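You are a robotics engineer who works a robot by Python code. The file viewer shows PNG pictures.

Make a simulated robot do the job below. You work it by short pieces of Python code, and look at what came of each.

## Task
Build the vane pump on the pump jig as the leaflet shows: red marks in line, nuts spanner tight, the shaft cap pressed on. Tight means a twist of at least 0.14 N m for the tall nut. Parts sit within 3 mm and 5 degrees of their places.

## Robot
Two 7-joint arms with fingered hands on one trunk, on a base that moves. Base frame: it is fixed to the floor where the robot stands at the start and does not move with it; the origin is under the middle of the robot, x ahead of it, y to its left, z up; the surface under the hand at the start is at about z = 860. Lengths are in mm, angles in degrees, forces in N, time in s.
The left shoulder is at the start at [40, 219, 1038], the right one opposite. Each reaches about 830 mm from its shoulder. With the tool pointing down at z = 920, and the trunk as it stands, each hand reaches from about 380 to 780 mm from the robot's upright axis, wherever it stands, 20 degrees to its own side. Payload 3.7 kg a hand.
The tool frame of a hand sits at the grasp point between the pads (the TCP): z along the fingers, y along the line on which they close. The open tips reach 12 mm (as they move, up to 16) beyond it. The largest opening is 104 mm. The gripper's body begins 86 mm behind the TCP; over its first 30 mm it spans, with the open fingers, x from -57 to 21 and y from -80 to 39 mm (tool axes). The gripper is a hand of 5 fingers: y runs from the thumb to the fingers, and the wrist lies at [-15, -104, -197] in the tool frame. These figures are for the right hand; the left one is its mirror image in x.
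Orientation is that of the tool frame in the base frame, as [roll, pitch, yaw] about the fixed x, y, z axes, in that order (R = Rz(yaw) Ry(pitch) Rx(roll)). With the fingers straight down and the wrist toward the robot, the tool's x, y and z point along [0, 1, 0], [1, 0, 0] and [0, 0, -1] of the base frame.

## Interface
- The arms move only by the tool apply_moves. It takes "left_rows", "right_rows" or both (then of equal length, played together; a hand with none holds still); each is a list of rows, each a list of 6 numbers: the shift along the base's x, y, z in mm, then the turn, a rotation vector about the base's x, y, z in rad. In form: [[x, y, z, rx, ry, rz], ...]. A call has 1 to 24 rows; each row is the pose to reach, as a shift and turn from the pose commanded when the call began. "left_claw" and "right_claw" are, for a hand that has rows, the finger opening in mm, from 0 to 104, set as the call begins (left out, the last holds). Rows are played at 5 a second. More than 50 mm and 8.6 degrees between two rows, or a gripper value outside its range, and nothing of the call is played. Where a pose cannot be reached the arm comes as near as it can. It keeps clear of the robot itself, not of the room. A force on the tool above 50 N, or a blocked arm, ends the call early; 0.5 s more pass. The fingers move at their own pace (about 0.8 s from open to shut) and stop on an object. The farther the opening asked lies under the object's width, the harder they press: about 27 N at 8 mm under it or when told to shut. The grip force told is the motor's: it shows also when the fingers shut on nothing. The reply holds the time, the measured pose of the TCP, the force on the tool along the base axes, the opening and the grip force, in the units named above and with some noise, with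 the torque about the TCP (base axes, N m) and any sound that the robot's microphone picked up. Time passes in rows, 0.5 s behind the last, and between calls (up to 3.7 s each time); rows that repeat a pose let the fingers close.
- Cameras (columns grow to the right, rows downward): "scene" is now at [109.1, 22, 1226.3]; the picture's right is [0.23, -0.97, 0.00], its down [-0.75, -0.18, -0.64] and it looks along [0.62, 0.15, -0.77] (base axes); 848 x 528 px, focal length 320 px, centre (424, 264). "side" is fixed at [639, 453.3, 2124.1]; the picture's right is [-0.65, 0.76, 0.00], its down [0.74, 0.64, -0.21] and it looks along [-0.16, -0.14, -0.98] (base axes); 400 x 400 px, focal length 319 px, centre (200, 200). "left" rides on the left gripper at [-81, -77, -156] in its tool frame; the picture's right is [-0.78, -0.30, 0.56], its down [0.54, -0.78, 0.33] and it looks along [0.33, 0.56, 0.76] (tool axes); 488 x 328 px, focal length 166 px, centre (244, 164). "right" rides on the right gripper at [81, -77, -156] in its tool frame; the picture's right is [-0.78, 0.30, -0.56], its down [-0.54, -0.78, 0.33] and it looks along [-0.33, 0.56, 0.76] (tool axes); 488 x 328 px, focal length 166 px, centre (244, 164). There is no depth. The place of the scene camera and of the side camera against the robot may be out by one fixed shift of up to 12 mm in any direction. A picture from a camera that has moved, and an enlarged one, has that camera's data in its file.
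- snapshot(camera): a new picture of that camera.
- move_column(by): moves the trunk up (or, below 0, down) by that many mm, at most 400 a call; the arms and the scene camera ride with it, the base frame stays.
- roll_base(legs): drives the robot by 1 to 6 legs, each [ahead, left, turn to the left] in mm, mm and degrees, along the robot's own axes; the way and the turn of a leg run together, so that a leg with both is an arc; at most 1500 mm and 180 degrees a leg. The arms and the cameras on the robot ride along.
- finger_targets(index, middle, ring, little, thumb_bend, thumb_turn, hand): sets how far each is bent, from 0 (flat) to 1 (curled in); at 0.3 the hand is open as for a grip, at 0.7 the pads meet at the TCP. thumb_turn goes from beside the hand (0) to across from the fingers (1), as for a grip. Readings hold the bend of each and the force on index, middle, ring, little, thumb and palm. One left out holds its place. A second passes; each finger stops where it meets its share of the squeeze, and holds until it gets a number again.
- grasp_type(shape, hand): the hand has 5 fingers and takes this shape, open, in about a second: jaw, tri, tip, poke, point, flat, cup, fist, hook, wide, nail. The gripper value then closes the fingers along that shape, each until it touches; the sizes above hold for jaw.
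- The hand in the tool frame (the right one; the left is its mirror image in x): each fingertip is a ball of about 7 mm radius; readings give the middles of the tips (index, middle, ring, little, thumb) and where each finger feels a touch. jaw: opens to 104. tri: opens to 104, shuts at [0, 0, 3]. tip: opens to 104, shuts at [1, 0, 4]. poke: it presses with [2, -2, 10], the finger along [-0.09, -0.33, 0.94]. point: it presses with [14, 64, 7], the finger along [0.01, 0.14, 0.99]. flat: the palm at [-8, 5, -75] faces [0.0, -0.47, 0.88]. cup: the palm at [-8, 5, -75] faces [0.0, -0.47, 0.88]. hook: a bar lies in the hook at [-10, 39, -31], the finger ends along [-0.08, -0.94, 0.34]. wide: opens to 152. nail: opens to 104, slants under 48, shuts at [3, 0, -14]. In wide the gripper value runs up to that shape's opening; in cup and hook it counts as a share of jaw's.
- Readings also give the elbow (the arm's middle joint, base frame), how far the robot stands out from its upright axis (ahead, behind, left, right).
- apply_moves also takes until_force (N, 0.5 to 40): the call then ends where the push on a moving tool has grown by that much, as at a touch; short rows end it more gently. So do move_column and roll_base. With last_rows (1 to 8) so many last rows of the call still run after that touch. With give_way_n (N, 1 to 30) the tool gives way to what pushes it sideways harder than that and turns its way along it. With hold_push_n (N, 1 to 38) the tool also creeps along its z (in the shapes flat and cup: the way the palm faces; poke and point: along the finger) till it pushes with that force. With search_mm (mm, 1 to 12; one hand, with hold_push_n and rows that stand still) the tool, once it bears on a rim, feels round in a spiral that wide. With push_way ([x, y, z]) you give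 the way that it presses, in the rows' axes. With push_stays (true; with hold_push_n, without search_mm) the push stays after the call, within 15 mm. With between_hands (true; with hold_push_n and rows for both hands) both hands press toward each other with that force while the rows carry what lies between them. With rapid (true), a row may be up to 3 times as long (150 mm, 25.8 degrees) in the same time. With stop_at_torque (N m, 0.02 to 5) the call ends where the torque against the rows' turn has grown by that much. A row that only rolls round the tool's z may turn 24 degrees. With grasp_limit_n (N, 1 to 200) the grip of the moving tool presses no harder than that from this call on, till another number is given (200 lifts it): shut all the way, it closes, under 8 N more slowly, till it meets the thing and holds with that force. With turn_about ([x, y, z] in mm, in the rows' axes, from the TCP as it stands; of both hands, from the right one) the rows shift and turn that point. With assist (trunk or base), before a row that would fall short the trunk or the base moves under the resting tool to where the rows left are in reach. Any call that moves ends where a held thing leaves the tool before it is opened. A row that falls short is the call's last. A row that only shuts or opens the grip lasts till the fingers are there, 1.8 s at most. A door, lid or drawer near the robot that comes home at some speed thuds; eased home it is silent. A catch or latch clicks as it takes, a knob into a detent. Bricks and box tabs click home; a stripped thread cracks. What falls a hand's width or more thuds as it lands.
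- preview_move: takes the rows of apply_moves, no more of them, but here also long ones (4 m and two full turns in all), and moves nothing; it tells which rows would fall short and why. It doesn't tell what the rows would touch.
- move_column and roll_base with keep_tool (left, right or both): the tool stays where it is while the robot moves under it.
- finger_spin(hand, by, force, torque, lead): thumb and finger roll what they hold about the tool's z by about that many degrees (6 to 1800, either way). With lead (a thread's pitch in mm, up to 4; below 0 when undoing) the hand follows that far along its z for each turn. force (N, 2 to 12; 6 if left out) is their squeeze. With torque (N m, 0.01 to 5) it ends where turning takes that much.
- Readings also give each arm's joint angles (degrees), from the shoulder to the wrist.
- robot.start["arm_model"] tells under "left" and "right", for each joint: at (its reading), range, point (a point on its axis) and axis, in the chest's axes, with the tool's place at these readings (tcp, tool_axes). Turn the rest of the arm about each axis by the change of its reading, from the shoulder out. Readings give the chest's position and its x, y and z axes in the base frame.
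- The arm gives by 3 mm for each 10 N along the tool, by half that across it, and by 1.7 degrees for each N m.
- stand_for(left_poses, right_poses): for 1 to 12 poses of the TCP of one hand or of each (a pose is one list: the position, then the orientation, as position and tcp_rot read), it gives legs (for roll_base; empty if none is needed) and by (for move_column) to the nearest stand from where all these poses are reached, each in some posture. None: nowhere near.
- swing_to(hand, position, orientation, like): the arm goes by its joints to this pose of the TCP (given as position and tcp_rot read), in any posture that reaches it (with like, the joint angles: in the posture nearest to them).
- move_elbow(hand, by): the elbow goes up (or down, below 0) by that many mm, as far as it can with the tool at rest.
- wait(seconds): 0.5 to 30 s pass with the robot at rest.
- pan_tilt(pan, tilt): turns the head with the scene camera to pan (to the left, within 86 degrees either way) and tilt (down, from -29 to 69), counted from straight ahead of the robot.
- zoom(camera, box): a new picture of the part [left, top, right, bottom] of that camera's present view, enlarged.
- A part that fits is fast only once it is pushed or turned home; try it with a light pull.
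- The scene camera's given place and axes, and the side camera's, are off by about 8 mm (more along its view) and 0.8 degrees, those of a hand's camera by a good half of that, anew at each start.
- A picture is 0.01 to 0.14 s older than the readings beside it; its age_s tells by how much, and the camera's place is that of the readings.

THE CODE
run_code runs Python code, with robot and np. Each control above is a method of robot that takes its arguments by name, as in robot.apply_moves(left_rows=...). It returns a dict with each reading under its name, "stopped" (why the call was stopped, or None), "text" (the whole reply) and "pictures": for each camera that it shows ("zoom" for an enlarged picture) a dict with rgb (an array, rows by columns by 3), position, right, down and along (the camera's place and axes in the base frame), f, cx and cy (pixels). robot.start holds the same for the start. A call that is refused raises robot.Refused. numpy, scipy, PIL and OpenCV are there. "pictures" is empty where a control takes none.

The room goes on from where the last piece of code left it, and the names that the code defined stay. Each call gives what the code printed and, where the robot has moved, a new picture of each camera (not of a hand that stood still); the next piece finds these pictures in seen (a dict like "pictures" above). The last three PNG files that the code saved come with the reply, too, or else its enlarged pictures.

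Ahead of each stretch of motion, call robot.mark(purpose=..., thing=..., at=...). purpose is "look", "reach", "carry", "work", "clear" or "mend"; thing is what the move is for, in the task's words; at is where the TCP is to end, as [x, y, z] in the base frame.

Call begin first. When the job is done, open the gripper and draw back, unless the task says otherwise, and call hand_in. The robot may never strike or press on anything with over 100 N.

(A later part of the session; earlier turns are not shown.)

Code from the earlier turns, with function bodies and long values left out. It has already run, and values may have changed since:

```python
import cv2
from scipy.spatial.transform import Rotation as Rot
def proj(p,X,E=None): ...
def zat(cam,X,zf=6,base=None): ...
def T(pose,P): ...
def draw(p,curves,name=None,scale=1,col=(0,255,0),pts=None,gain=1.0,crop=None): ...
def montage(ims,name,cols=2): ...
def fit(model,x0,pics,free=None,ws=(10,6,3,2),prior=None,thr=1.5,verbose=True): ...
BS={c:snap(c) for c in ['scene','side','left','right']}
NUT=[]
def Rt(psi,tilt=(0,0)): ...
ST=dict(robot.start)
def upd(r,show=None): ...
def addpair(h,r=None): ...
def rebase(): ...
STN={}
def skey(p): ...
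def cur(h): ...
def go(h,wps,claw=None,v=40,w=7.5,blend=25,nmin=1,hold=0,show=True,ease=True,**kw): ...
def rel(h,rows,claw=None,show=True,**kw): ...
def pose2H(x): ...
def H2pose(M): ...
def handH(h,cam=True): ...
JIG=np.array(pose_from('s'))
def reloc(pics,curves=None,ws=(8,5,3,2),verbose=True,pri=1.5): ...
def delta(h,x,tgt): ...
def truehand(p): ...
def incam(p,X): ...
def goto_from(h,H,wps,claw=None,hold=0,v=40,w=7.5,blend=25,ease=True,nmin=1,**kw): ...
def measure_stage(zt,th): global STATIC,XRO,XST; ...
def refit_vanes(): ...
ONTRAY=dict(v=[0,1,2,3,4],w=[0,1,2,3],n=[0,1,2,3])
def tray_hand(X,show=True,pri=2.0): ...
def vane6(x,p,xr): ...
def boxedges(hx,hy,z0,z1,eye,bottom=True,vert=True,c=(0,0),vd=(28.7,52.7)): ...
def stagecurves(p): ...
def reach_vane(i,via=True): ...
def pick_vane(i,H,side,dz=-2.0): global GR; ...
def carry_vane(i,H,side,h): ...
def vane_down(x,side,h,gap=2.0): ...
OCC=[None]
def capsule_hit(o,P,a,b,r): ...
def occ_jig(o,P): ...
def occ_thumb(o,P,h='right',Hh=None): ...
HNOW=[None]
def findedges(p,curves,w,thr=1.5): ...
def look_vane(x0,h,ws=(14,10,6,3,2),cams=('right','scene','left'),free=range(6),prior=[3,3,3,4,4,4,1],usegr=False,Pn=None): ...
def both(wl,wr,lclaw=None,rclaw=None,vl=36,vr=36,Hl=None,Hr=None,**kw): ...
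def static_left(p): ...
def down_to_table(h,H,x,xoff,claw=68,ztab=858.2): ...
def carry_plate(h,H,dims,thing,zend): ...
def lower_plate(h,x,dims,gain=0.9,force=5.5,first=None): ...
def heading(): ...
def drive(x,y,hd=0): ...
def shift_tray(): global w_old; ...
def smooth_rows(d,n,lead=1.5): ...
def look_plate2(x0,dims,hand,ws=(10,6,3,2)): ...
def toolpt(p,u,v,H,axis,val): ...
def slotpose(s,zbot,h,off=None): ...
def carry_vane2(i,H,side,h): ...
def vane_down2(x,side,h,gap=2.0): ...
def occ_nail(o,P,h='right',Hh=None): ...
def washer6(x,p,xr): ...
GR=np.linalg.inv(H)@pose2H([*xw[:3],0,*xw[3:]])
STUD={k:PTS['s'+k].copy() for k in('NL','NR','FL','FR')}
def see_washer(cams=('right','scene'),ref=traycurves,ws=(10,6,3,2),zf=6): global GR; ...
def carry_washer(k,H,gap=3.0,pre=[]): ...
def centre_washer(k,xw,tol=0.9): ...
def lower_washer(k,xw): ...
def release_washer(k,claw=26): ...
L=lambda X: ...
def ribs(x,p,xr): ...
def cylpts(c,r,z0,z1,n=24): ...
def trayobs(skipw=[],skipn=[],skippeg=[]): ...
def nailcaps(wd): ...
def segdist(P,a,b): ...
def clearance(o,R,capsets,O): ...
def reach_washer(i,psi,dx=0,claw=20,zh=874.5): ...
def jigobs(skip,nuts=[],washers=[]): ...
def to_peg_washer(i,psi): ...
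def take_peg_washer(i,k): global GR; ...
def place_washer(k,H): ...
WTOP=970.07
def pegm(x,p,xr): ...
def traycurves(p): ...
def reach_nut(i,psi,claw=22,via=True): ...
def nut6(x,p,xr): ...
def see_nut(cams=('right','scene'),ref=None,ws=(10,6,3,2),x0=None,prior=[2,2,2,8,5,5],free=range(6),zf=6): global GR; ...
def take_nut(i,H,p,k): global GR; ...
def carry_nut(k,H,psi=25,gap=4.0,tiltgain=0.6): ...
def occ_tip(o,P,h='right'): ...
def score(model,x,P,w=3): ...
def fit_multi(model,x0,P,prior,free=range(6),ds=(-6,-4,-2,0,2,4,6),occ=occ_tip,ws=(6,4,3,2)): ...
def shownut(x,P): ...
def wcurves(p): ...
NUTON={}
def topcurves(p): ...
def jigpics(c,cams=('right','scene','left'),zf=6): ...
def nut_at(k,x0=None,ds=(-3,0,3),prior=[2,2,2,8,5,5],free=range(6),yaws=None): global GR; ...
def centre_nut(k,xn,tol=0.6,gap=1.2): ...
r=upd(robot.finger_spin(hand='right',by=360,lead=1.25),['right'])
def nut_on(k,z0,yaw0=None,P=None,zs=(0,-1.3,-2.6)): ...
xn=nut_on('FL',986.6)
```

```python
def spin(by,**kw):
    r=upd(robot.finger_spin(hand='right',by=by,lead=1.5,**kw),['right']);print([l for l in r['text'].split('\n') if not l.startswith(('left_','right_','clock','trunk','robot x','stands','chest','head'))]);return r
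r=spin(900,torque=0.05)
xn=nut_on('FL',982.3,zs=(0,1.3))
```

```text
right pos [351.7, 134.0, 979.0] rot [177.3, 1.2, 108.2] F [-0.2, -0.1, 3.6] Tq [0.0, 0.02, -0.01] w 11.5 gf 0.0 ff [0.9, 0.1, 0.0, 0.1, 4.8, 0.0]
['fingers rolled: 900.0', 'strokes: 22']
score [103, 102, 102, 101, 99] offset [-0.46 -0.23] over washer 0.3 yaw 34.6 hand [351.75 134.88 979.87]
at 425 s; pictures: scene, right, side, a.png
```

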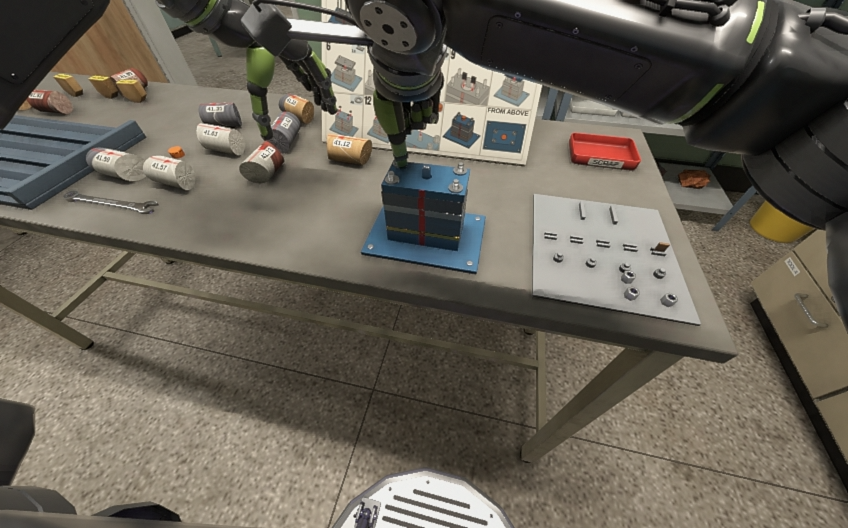

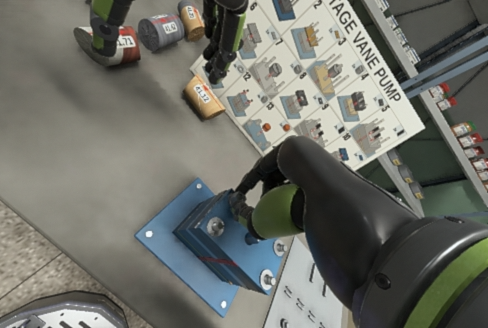

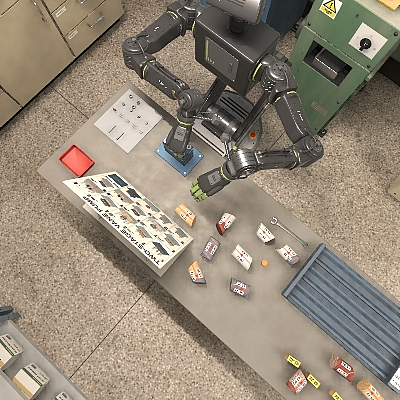

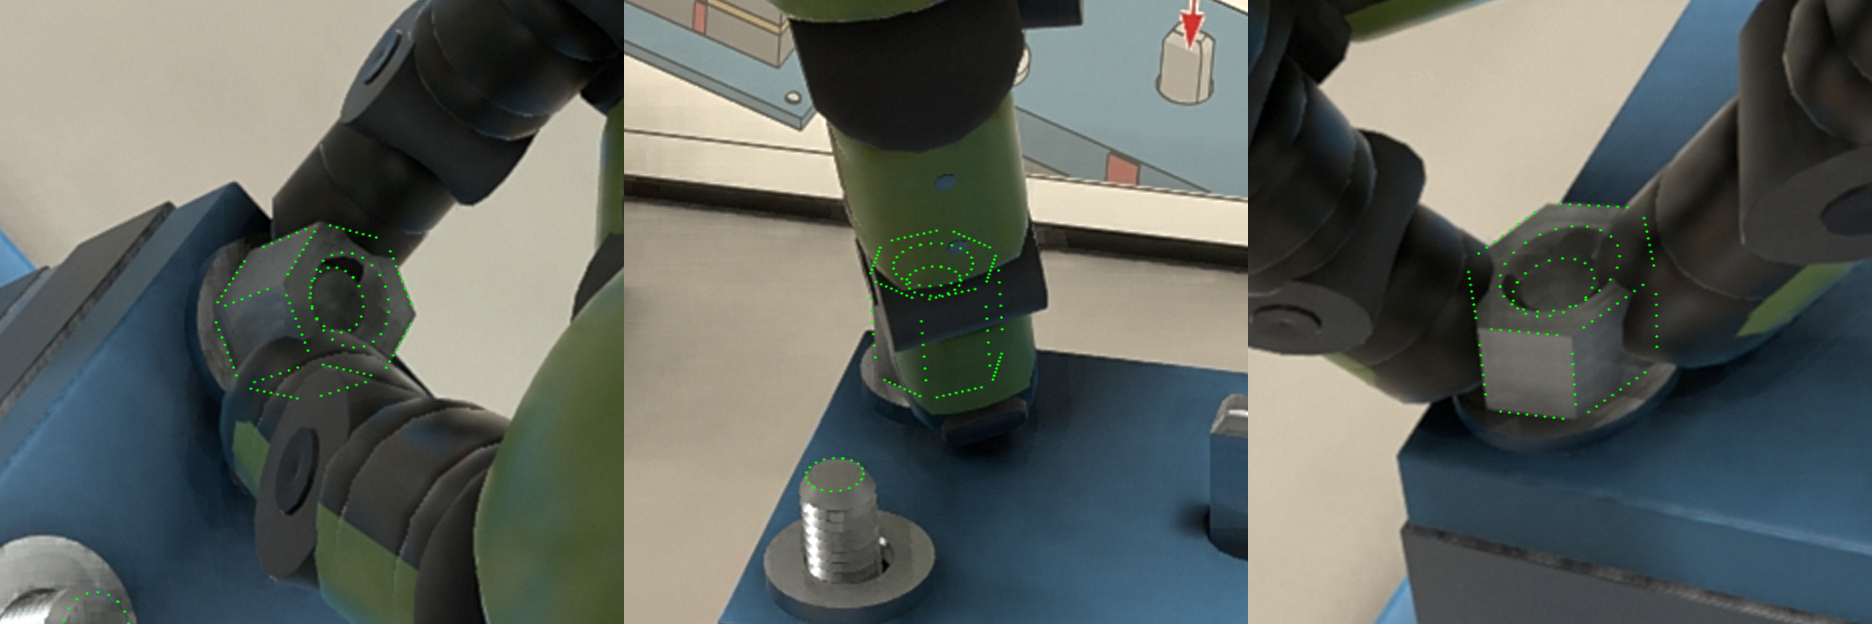

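```python
print(r['text'])
r=rel('right',[[0,0,1.5],[0,0,2.5],[0,0,3]],claw=22);print(r['right_fingertips'],r.get('right_touch'))
xn=nut_on('FL',982.3,zs=(0,))
```

```text
clock: 424.7
left_position: [391.1, 291.7, 998.8]
left_tcp_rot: [-179.9, 0.1, 62.1]
left_ft_force: [0.2, -0.6, 1.1]
left_mean force: [-0.1, 0.05, -0.16]
left_wrist_torque: [-0.01, 0.03, 0.0]
left_width: 88.5
left_finger_force: 0.0
left_shape: jaw
left_bend: [0.36, 0.35, 0.36, 0.36, 0.37, 0.98]
left_finger forces: [0.0, 0.1, 0.0, 0.1, 0.1, 0.1]
left_fingertips: [[-5.8, 52.8, 4.5], [10.7, 52.8, 3.6], [26.5, 51.8, 0.1], [43.7, 52.0, -15.9], [-2.3, -52.3, 3.1]]
left_joint angles: [96.3, 60.2, -67.4, 92.8, 91.2, -81.1, 5.6]
left_elbow: [81.8, 482.0, 1059.2]
right_position: [351.7, 134.0, 979.0]
right_tcp_rot: [177.3, 1.2, 108.2]
right_ft_force: [-0.2, -0.1, 3.6]
right_mean force: [-0.53, 1.0, 4.17]
right_wrist_torque: [0.0, 0.02, -0.01]
right_width: 11.5
right_finger_force: 0.0
right_shape: tip
right_bend: [0.68, 1.0, 1.0, 1.0, 0.66, 1.0]
right_finger forces: [0.9, 0.1, 0.0, 0.1, 4.8, 0.0]
right_fingertips: [[1.2, 11.0, 2.8], [-9.1, -3.9, -58.0], [-24.5, -4.8, -65.2], [-36.5, -6.1, -69.8], [-2.0, -8.6, 0.8]]
right_touch: [[0.2, 8.0, 3.0], -, -, -, [1.9, -9.1, 6.3]]
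right_joint angles: [104.7, -0.6, -80.6, 84.4, 66.7, -86.2, 67.1]
right_elbow: [217.0, -199.1, 1117.9]
trunk travel left (down, up): [-270.0, 202.0]
robot x, y, heading: [-132.4, -10.0, 0.5]
stands out: [598.0, 411.0, 559.0, 272.0]
chest position: [-129.1, -2.5, 1033.1]
chest axes: [[1.0, 0.0048, -0.0014], [-0.0048, 1.0, -0.0021], [0.0013, 0.0021, 1.0]]
head pan, tilt: [13.4, 50.5]
fingers rolled: 900.0
strokes: 22
right pos [350.9, 135.3, 982.4] rot [177.6, 1.1, 108.0] F [0.4, -0.1, -0.2] Tq [-0.01, 0.04, -0.01] w 21.6 gf 0.0 ff [0.0, 0.1, 0.0, 0.1, 0.0, 0.0]
right joints allow a turn about the tool's z of: [60.0, -110.0]
[[-0.1, 17.0, 4.1], [-8.9, -4.3, -47.8], [-25.7, -6.4, -54.6], [-36.2, -8.4, -61.8], [0.3, -18.8, 2.7]] None
score [147, 146, 141, 92, 61] offset [-0.05 -0.37] over washer -0.32 yaw 34.6 hand [351.57 135.2  982.9 ]
at 426 s; pictures: scene, right, side, a.png
```

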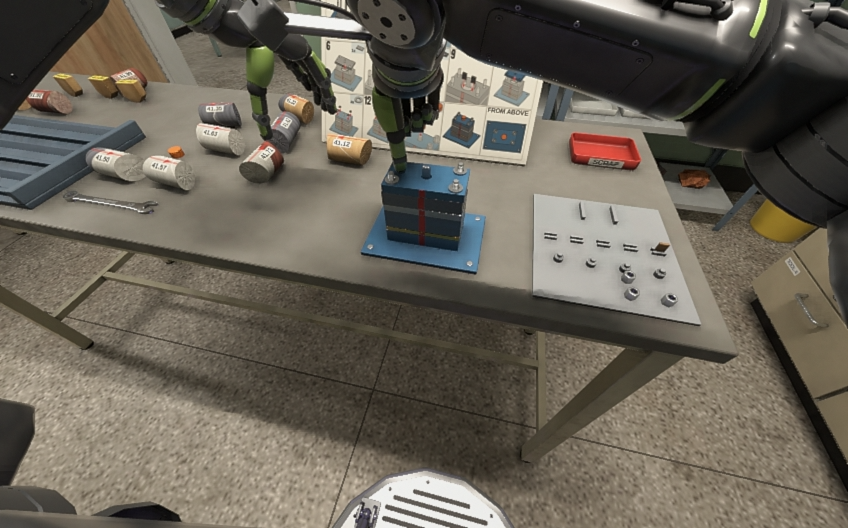

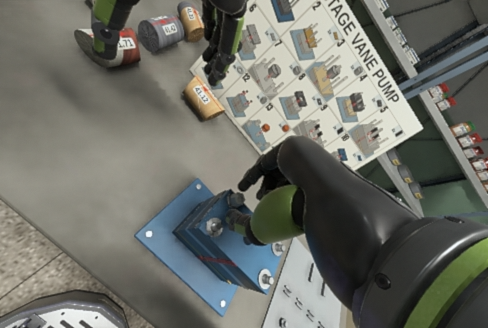

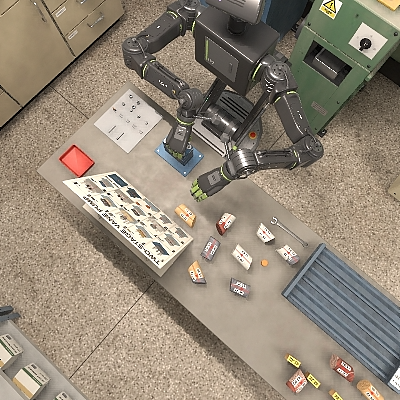

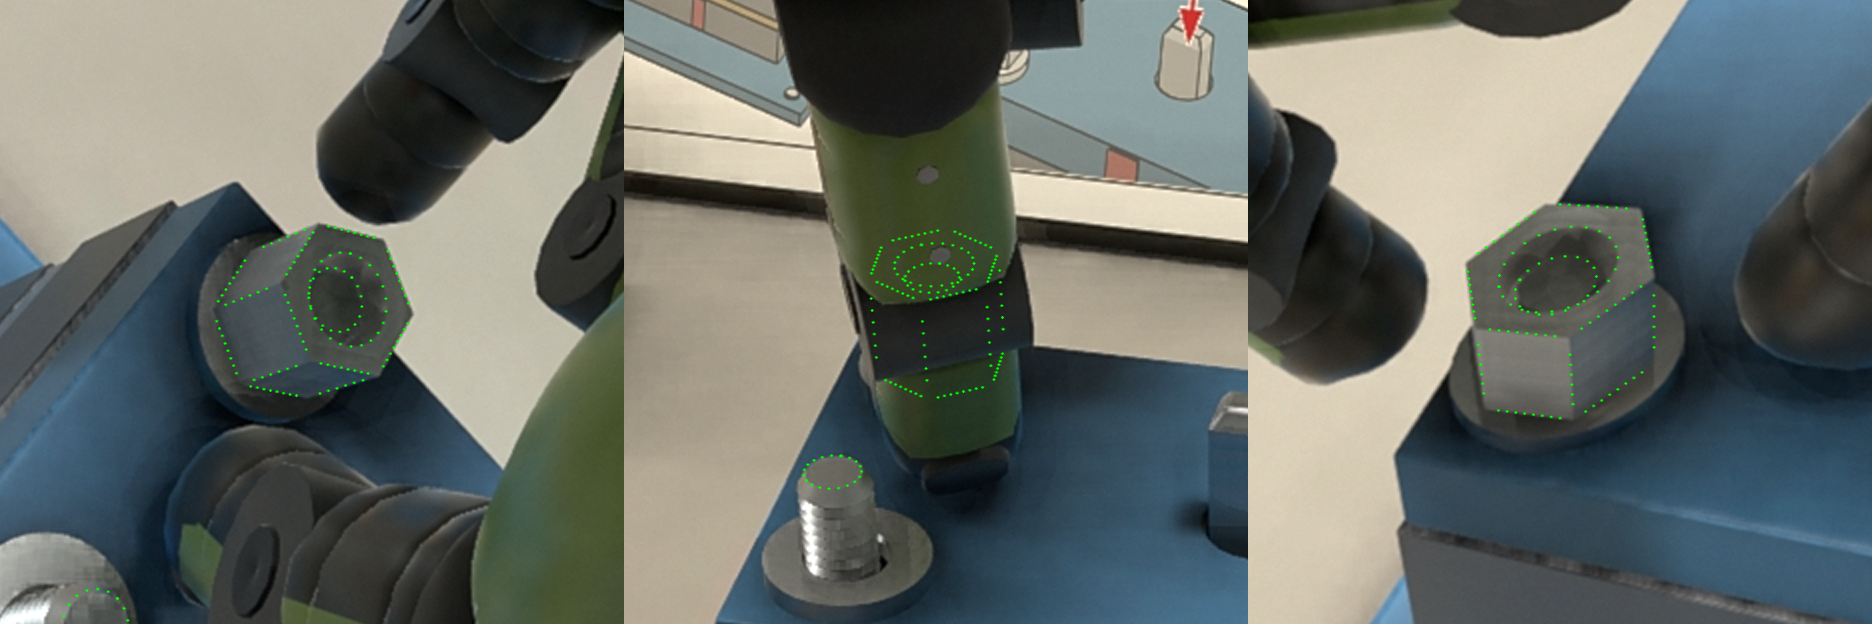

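```python
NUTON['FL']=xn.copy()
robot.mark(purpose='clear',thing='tall nut',at=[351.0,135.0,1004.0])
def reach_nut(i,psi,claw=22):
    n=NUT[i];R=Rt(psi);p=np.r_[n[:2],878.0]-R@[0.7,-0.7,0]
    robot.mark(purpose='reach',thing='tall nut',at=[float(a) for a in p])
    o=cur('right')[0];q=np.r_[p[:2],896]
    wps=[((o[0],o[1],1006),None),((o[0]-8,min(o[1]-45,-15),1008),None)]
    r=go('right',wps+[((q[0]+2,q[1]+10,q[2]+40),R),(q,R)],v=32,blend=12,claw=claw,hold=1);print(r['right_fingertips'],r['right_shape']);addpair('right')
    H,a=tray_hand(n[:3],False);print('err',H[:3,3]-q)
    e=p-H[:3,3];D=-e[2]
    r=rel('right',[[e[0],e[1],-z] for z in(3,8,13,D-2.5,D-1.2,D,D+0.7)],until_force=1.8);print(r.get('right_touch'))
    H,a=tray_hand(n[:3],False);print('err',H[:3,3]-p)
    s=zat('scene',n[:3],6,BS['scene'])
    montage([draw(s,[],scale=2,gain=1.7,crop=(224,100,624,428)),draw(a,traycurves(a),scale=2,gain=1.7)],'a.png')
    return H,p,R
GRN=GR.copy()
H,p,R=reach_nut(3,28)
```

```text
right pos [281.2, -234.4, 894.2] rot [179.7, 0.3, 117.9] F [0.0, -0.3, -0.7] Tq [0.01, 0.0, 0.02] w 21.6 gf 0.1 ff [0.0, 0.0, 0.0, 0.0, 0.0, 0.1]
right joints allow a turn about the tool's z of: [150.0, -200.0]
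[[-0.1, 17.0, 4.1], [-8.9, -4.3, -47.8], [-25.7, -6.4, -54.6], [-36.2, -8.4, -61.8], [0.3, -18.8, 2.7]] tip
reloc right [-0.98 -1.68 -0.39 -0.21  0.09 -0.08] n 648 med 0.37 inl 0.92
hand [ 280.78 -233.79  895.31] 27.76 [-0.24 -0.46] read [281.2, -234.4, 894.2]
err [ 0.38 -1.33 -0.69]
right pos [282.1, -231.1, 878.6] rot [179.8, 0.2, 117.9] F [0.0, 0.6, -0.7] Tq [0.0, -0.01, -0.01] w 21.6 gf 0.0 ff [0.0, 0.0, 0.0, 0.0, 0.1, 0.1]
right joints allow a turn about the tool's z of: [130.0, -200.0]
None
reloc right [-1.66 -2.39  0.45 -0.31  0.42 -0.06] n 662 med 0.37 inl 0.89
hand [ 280.99 -231.83  878.7 ] 27.67 [-0.47 -0.58] read [282.1, -231.1, 878.6]
err [0.59 0.62 0.7 ]
at 432 s; pictures: scene, right, side, a.png
```

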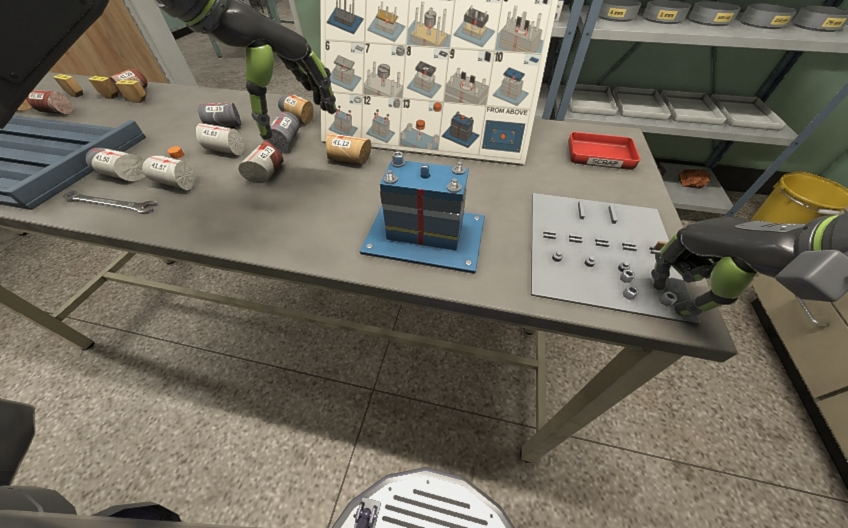

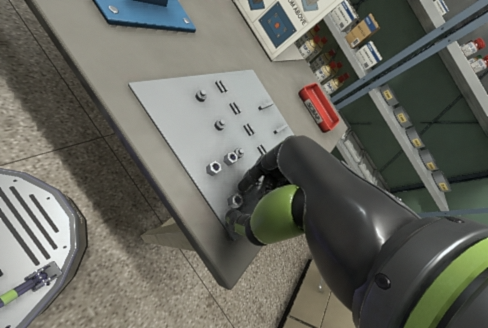

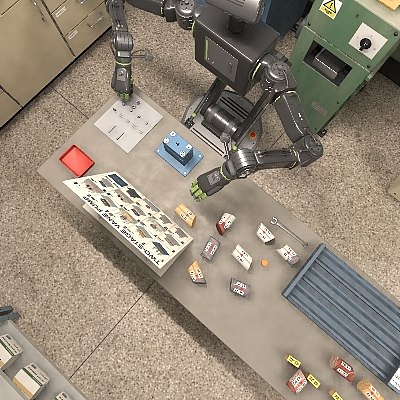

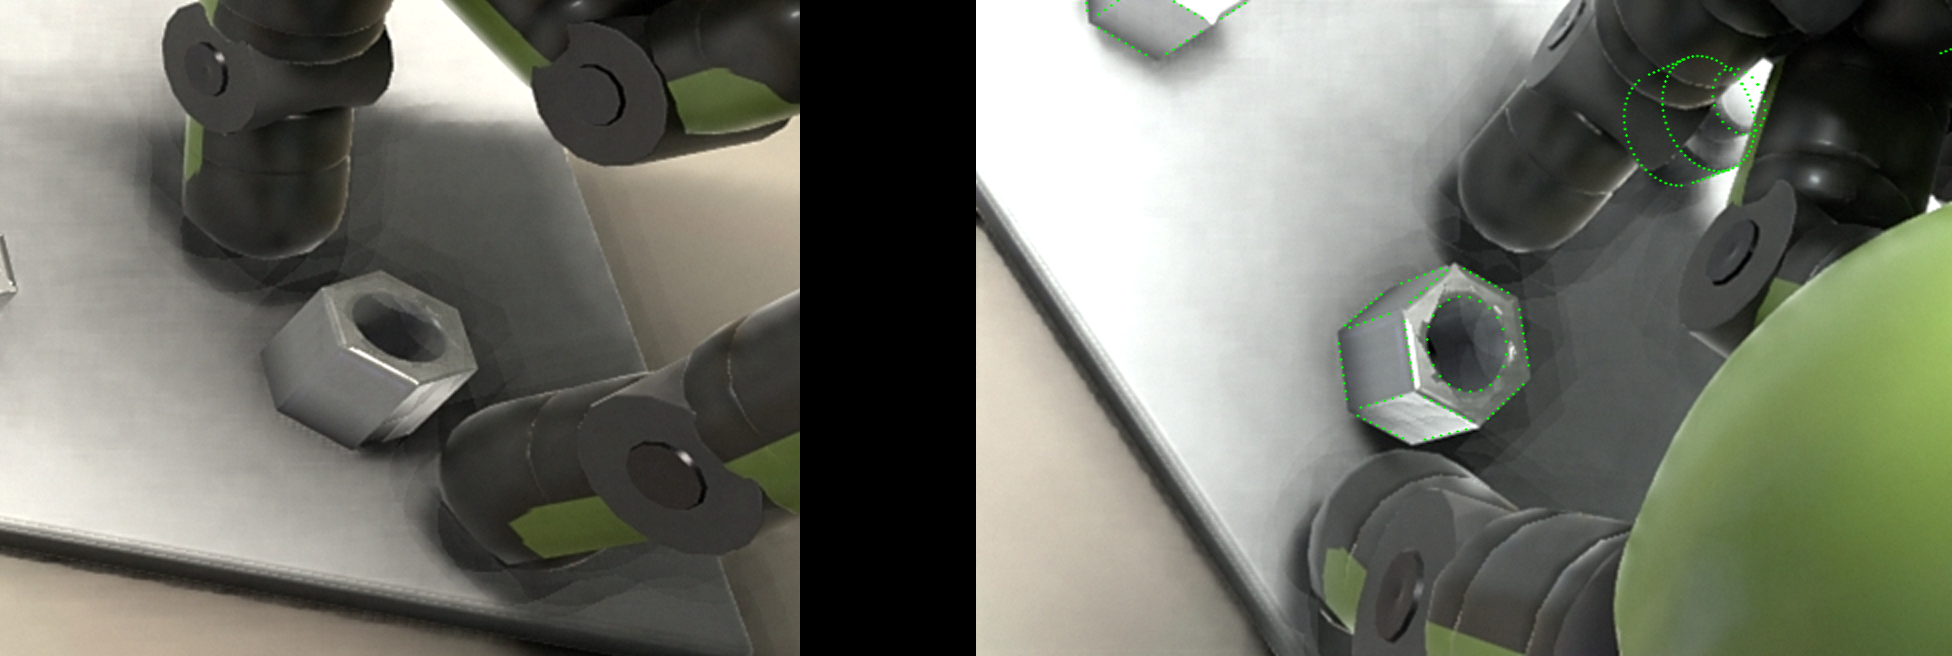

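```python
def take_nut(i,H,p,k):
    global GR
    e=p-H[:3,3];e=np.where(np.abs(e)>0.6,e*0.8,0);e[2]=min(0,877.0-H[2,3])
    r=rel('right',[e]*4,claw=0,grasp_limit_n=8);print(r['right_fingertips'],r.get('right_touch'))
    ONTRAY['n'].remove(i);GR=GRN.copy()
    if not 6<r['right_width']<13: return None
    robot.mark(purpose='carry',thing='tall nut',at=[float(STUD[k][0]),float(STUD[k][1]),987.0])
    r=rel('right',[[0,0,z] for z in(3,10,20,30)]);print(r['right_fingertips'],r.get('right_touch'))
    if r['right_finger_force']<5 or r['right_width']<6: return None
    rebase();c=(handH('right')@GR)[:3,3]-[0,0,6];P=[zat(j,c,6,BS[j]) for j in('right','scene')]
    reloc(P+[zat('right',[320,-150,870],2.5,BS['right']),zat('scene',[320,-150,870],4,BS['scene'])],traycurves,verbose=False)
    H=truehand(P[0]);HNOW[0]=H
    x=fit_multi(nut6,H2pose(H@GR),P,[1,1,1,6,3,3],ds=(0,),ws=(10,6,4,3,2));shownut(x,P)
    G=np.linalg.inv(H)@pose2H(x);print('in tool',G[:3,3],G[:3,2])
    return H
def carry_nut(k,H,psi=25,gap=3.5):
    s=STUD[k];z=GR[:3,2]
    R0=Rt(psi);ax=np.cross(R0@z,[0,0,1]);R=Rot.from_rotvec(ax).as_matrix()@R0
    b=GR[:3,3]-GR[:3,2]*12.05;p=np.r_[s[:2],s[2]+gap]-R@b;o=H[:3,3]
    wps=[((o[0]+10,min(o[1]+60,-70),965),None),((p[0]-8,-10,1008),R),((p[0],p[1]-12,1008),R),(p,R)]
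    r=goto_from('right',H,wps,v=28,hold=1);print(r['right_fingertips'],r.get('right_touch'));addpair('right')
    return nut_at(k,ds=(-1.5,0,1.5))
H=take_nut(3,H,p,'NL')
if H is not None: xn,H,P=carry_nut('NL',H,psi=30)
```

```text
right pos [282.3, -232.7, 877.8] rot [179.8, 0.2, 117.9] F [-0.4, -0.1, 0.9] Tq [-0.02, 0.06, 0.01] w 8.3 gf 8.1 ff [7.4, 0.0, 0.0, 0.0, 8.6, 0.0]
right joints allow a turn about the tool's z of: [130.0, -200.0]
[[0.8, 11.5, 3.8], [-8.8, -4.7, -50.8], [-25.2, -7.4, -58.7], [-36.1, -8.1, -64.7], [-0.4, -12.2, 2.4]] [[0.8, 6.0, 3.8], None, None, None, [1.2, -8.0, 4.1]]
right pos [280.2, -231.9, 907.0] rot [179.6, 0.2, 118.1] F [0.3, -0.3, 0.1] Tq [0.01, -0.04, 0.02] w 8.4 gf 8.2 ff [7.6, 0.0, 0.1, 0.1, 7.6, 0.0]
right joints allow a turn about the tool's z of: [150.0, -200.0]
[[0.8, 11.5, 3.8], [-8.9, -3.3, -57.9], [-25.1, -4.8, -64.3], [-36.0, -5.4, -70.1], [-0.4, -12.2, 2.4]] [[1.2, 7.4, 4.2], None, None, None, [0.4, -5.5, 2.8]]
122.6 [ 279.22 -230.94  906.81   31.75   -0.29    0.93]
in tool [ 1.25 -1.13 -0.88] [-0.01  0.03 -1.  ]
right pos [316.4, 134.2, 995.6] rot [178.0, 0.5, 119.9] F [0.5, 0.3, -0.9] Tq [0.02, -0.02, 0.0] w 9.5 gf 8.4 ff [7.4, 0.0, 0.0, 0.0, 7.5, 0.0]
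right joints allow a turn about the tool's z of: [70.0, -110.0]
[[0.8, 11.5, 3.8], [-7.6, -3.3, -58.9], [-25.6, -4.4, -66.2], [-37.1, -6.0, -70.8], [-0.4, -12.2, 2.4]] [[0.7, 6.9, 4.0], None, None, None, [-0.1, -5.6, 3.2]]
53.2 [315.92 132.13 994.8   28.31   2.55   3.88]
41.7 [314.29 132.14 997.12  29.32   4.01   1.82]
40.7 [315.11 131.63 996.07  25.52   5.41   2.67]
hand [316.28 131.92 996.3 ] in tool [ 0.36 -0.27  1.5 ] [-0.07  0.08 -0.99]
bottom offset [ 0.42 -2.42] over stud top 2.68 over washer 12.72 yaw 28.3 tilt [2.55 3.88]
at 438 s; pictures: scene, right, side, a.png
```

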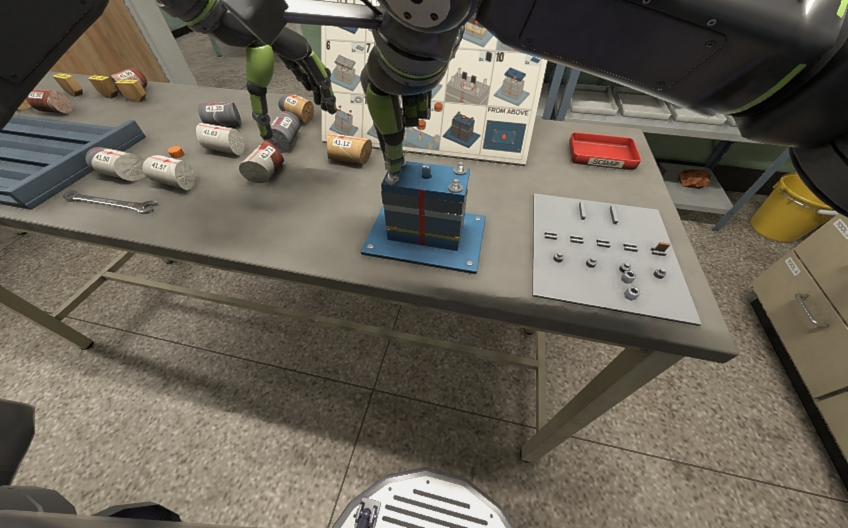

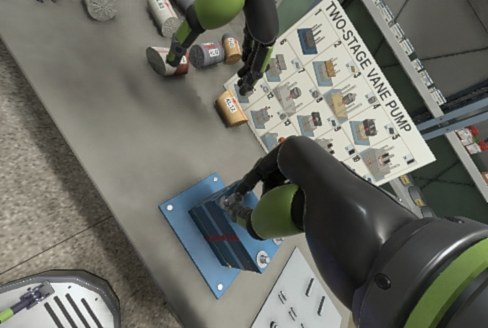

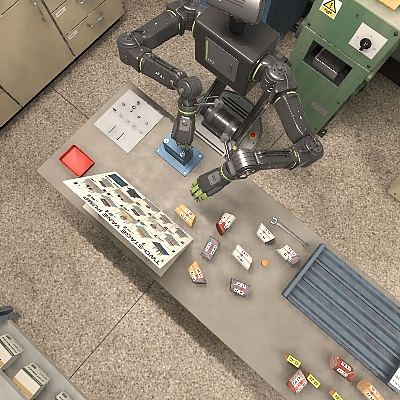

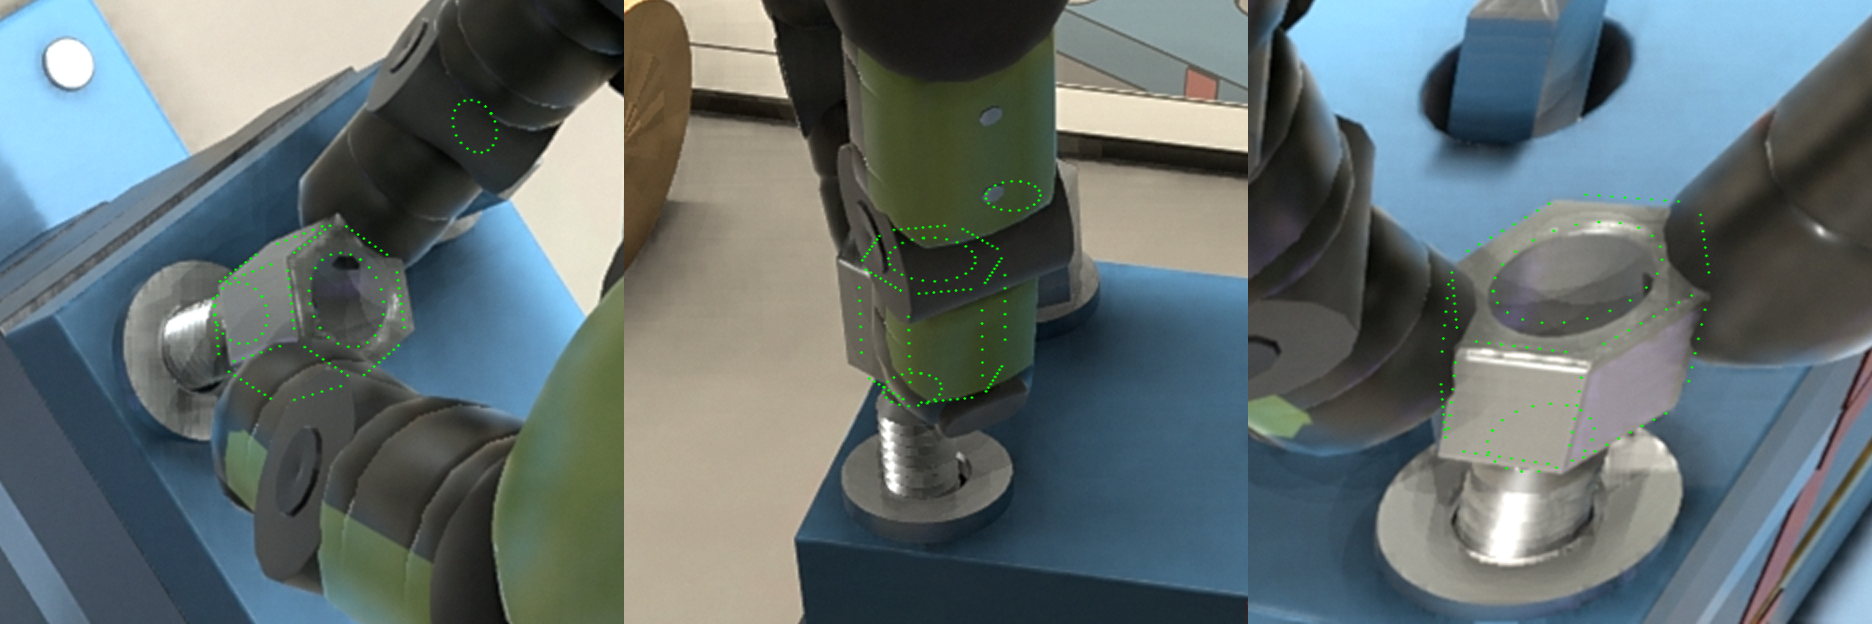

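```python
HANDPOLY={'right':np.array([(246,222),(248,200),(272,186),(276,160),(284,137),(310,135),(370,170),(488,205),(488,328),(335,328),(318,290),(303,232),(280,240),(255,243)],np.int32)}
def occ_self(p,Hh):
    h=p['cam'];b=BS[h]
    def f(o,P):
        uv=proj(b,P);poly=HANDPOLY['right'].astype(np.float32).copy()
        if h=='left': poly[:,0]=488-poly[:,0]
        m=np.array([cv2.pointPolygonTest(poly,(float(u),float(v)),True)>-1 for u,v in uv])
        if h=='right' and ST['right_shape']=='tip': m|=occ_tip(o,P)
        return m
    return f
def cscore(P,cf,w=3):
    return sum(np.exp(-(((proj(p,np.concatenate(c))-Q)*N).sum(1)[ok])**2).sum() for p in P for c in [cf(p)] for Q,N,ok in [findedges(p,c,w,2.0)])
def reloc_multi(P,cf,step=1.6,pri=1.0,verbose=False):
    k=skey(P[0]);h=P[0]['cam'];best=[];HNOW[0]=handH(h)
    for sx,sy in((0,0),(1,0),(-1,0),(0,1),(0,-1),(1,1),(-1,-1),(1,-1),(-1,1)):
        STN[k]=np.array([sx*step,sy*step,0,0,0,0.]);OCC[0]=occ_self(P[0],HNOW[0])
        try:
            reloc(P,cf,ws=(6,4,3,2),verbose=False,pri=pri);best.append((cscore(P,cf),STN[k].copy()))
        finally: OCC[0]=None
    best.sort(key=lambda b:-b[0]);STN[k]=best[0][1]
    if verbose: print(h,[round(b[0]) for b in best],best[0][1])
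def jigpics(c,cams=('right','scene','left'),zf=6,hands=('right',)):
    rebase();P=[zat(k,c,zf,BS[k]) for k in cams]
    far=[zat(k,[JIG[0],JIG[1],955],z,BS[k]) for k,z in(('right',2.5),('scene',4.5),('left',2.5)) if k in cams]
    for p in P: STN.pop(skey(p),None)
    reloc([p for p in P+far if p['cam'] not in hands],topcurves,ws=(10,6,4,3,2),verbose=False)
    for h in hands:
        if h in cams: reloc_multi([p for p in P+far if p['cam']==h],topcurves,verbose=True)
    return P,far
GR=GRN.copy()
xn,H,P=nut_at('NL',ds=(-1.5,0,1.5))
```

```text
right [289, 278, 268, 236, 231, 185, 139, 106, 83] [-1.71 -1.07 -0.79 -0.   -0.02  0.28]
129.5 [315.43 134.2  996.48  31.56   0.23   0.7 ]
93.3 [315.11 134.18 996.9   31.74   0.8    0.21]
58.5 [313.9  133.47 997.87  33.6    4.81  -3.  ]
hand [315.61 133.59 997.21] in tool [0.63 0.12 0.74] [-0.02  0.05 -1.  ]
bottom offset [ 0.6  -0.83] over stud top 4.32 over washer 14.36 yaw 31.6 tilt [0.23 0.7 ]
at 438 s; pictures: a.png
```

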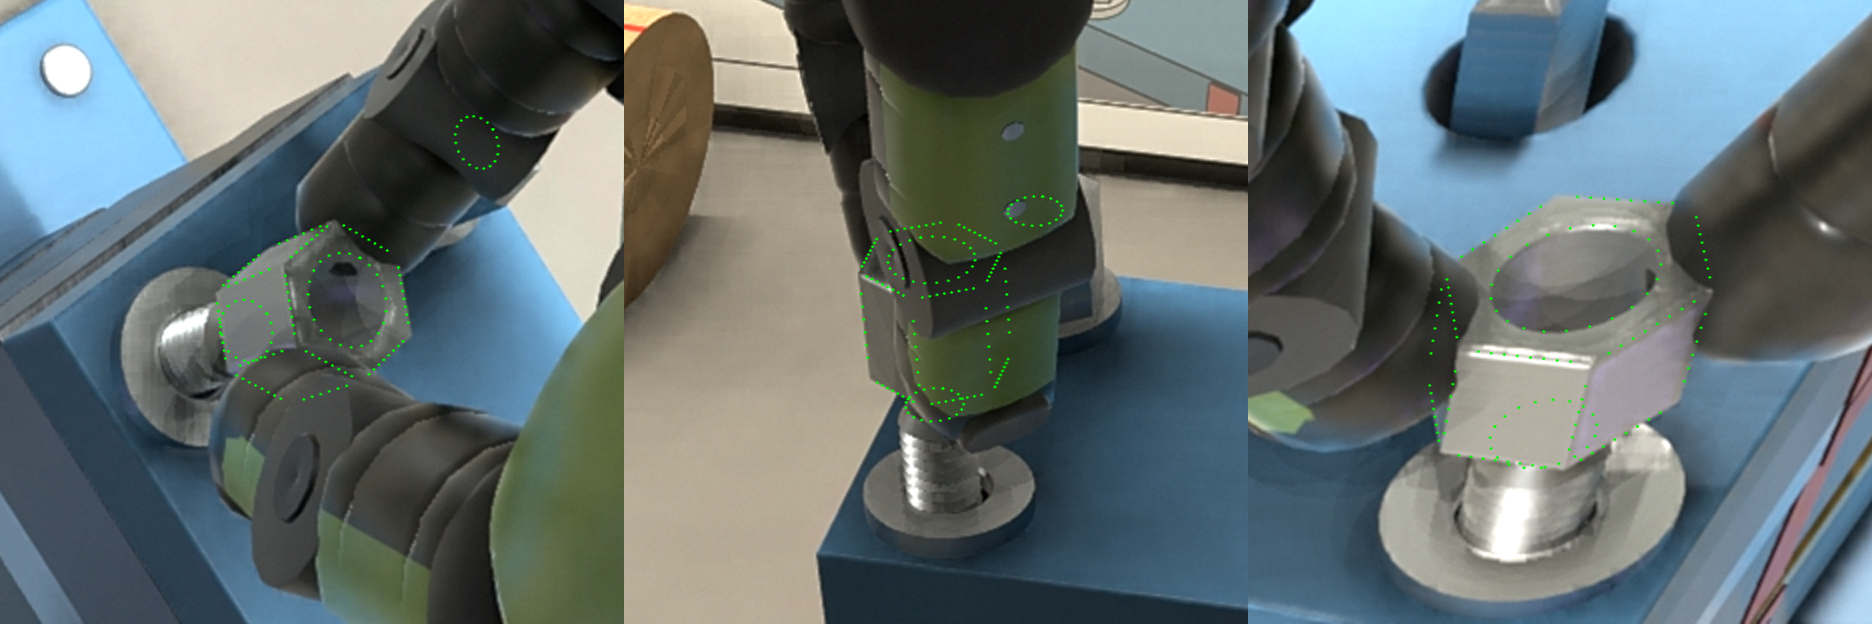

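```python
def set_nut(k,xn):
    s=STUD[k];b=T(xn[:6],[[0,0,-12.05]])[0];e=(s[:2]-b[:2])*0.7;g=b[2]-s[2]
    zs=[g*0.5,g,g+0.8,g+1.8,g+3,g+4.2,g+5,g+5.7,g+6.4,g+7.1]
    r=rel('right',[[e[0],e[1],-z] for z in zs],until_force=2.2);print(r['right_fingertips'],r.get('right_touch'))
    return nut_at(k,ds=(0,))
xn=centre_nut('NL',xn,tol=0.7)
b=T(xn[:6],[[0,0,-12.05]])[0]
if np.linalg.norm(b[:2]-STUD['NL'][:2])<0.7: xn,H,P=set_nut('NL',xn)
```

```text
right joints allow a turn about the tool's z of: [70.0, -120.0]
right [328, 328, 326, 318, 267, 227, 193, 191, 164] [-0.9  -0.33 -0.99  0.    0.01  0.29]
122.2 [315.57 135.83 993.92  31.54  -0.07   0.55]
hand [315.81 135.15 994.43] in tool [0.71 0.11 0.51] [-0.01  0.05 -1.  ]
bottom offset [0.77 0.73] over stud top 1.76 over washer 11.81 yaw 31.5 tilt [-0.07  0.55]
right joints allow a turn about the tool's z of: [70.0, -120.0]
right [317, 309, 307, 306, 284, 255, 192, 143, 130] [ 0.6  -1.56 -0.95 -0.01  0.05  0.33]
125.9 [314.88 135.51 993.79  31.67  -0.     0.43]
hand [315.14 134.88 994.31] in tool [0.68 0.06 0.52] [-0.01  0.04 -1.  ]
bottom offset [0.1  0.43] over stud top 1.63 over washer 11.67 yaw 31.7 tilt [-0.    0.43]
right pos [316.0, 133.6, 987.0] rot [178.0, 0.5, 119.9] F [1.6, 0.1, -0.6] Tq [-0.03, -0.02, -0.02] w 9.2 gf 8.2 ff [7.5, 0.0, 0.0, 0.0, 7.0, 0.1]
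STOPPED: stopped in row 7 (right hand): the force on the tool changed by as much as was asked; the commanded pose now lies on the row's line, as far along as the tool got
right joints allow a turn about the tool's z of: [70.0, -120.0] | stopped in row 7 (right hand): the force on the tool changed by as much as was asked; the commanded pose now lies on the row's line, as far along as the tool got
[[0.8, 11.5, 3.8], [-7.6, -3.3, -58.9], [-25.6, -4.4, -66.2], [-37.1, -6.0, -70.8], [-0.4, -12.2, 2.4]] [[1.1, 6.8, 3.6], None, None, None, [-0.4, -6.0, 2.9]]
right [337, 336, 335, 334, 333, 308, 199, 197, 196] [-0.32 -0.31 -1.21  0.    0.01  0.24]
121.8 [314.66 134.88 986.7   32.42   0.46   0.45]
hand [315.08 134.42 987.31] in tool [ 0.61 -0.16  0.59] [-0.02  0.04 -1.  ]
bottom offset [-0.12 -0.11] over stud top -5.46 over washer 4.58 yaw 32.4 tilt [0.46 0.45]
at 442 s; pictures: scene, right, side, a.png
```

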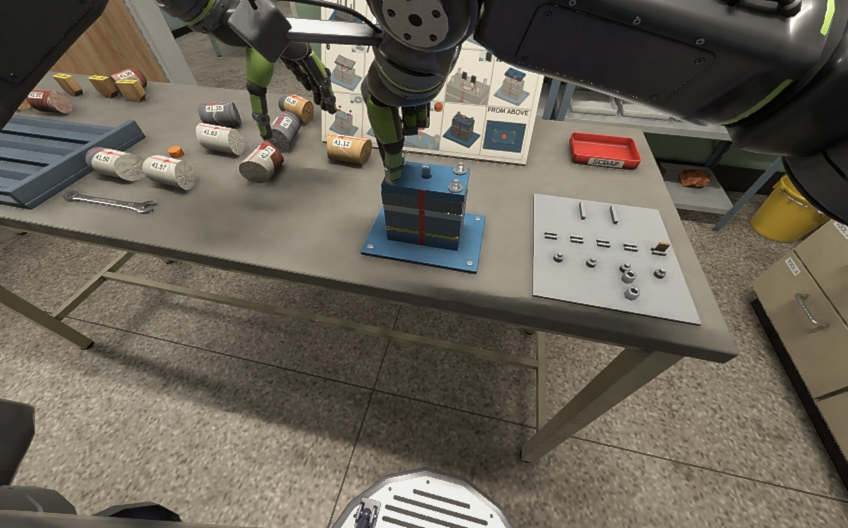

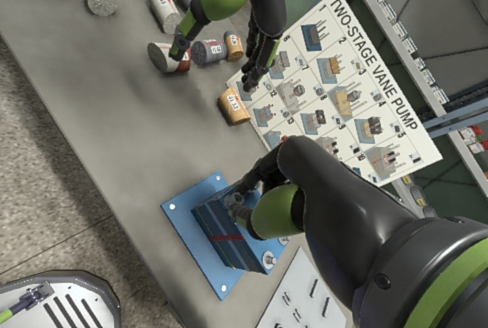

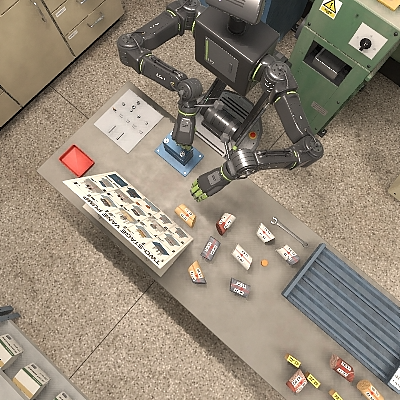

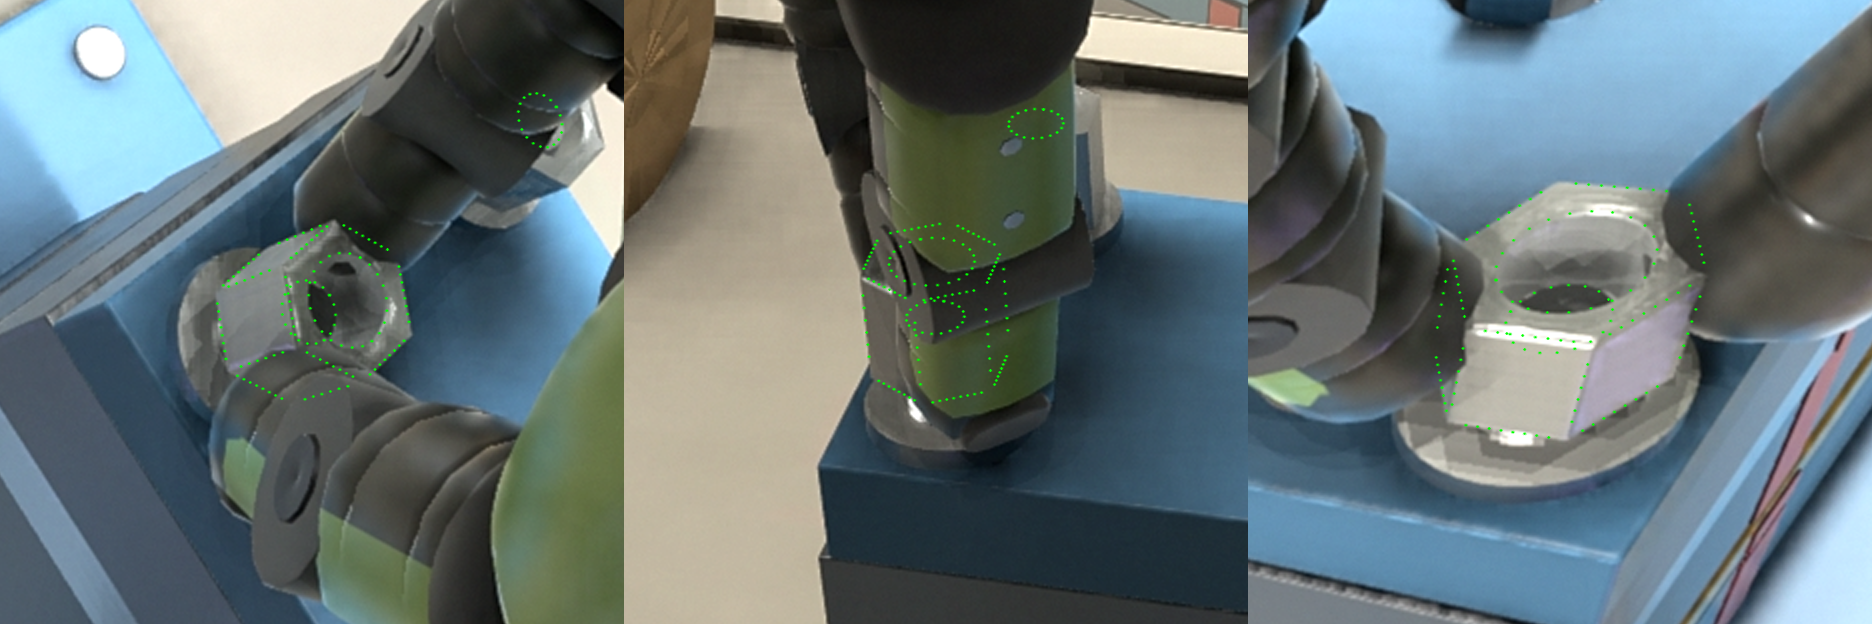

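```python
def spin(by,lead=1.25,**kw):
    t0=ST['clock']
    r=upd(robot.finger_spin(hand='right',by=by,lead=lead,**kw),['right']);print([l for l in r['text'].split('\n') if not l.startswith(('left_','right_','clock','trunk','robot x','stands','chest','head'))],r['clock']-t0);return r
robot.mark(purpose='work',thing='tall nut',at=[315.1,134.4,982.5])
r=spin(1080)
NUTON['NL']=None
xn=nut_on('NL',982.3,zs=(0,1.0))
```

```text
right pos [314.2, 133.8, 984.1] rot [178.0, 0.5, 119.9] F [-0.1, 0.1, 0.5] Tq [0.06, 0.02, -0.01] w 13.2 gf 0.1 ff [0.0, 0.1, 0.0, 0.0, 0.0, 0.0]
['fingers rolled: 1088.0', 'strokes: 23'] 45.69999999999999
right [392, 386, 385, 383, 284, 224, 218, 200, 182] [ 0.51 -1.2  -0.77 -0.    0.03  0.33]
score [151, 149, 149, 147, 144] offset [-0.13 -0.11] over washer 0.09 yaw 19.9 hand [314.75 134.29 984.1 ]
at 487 s; pictures: scene, right, side, a.png
```

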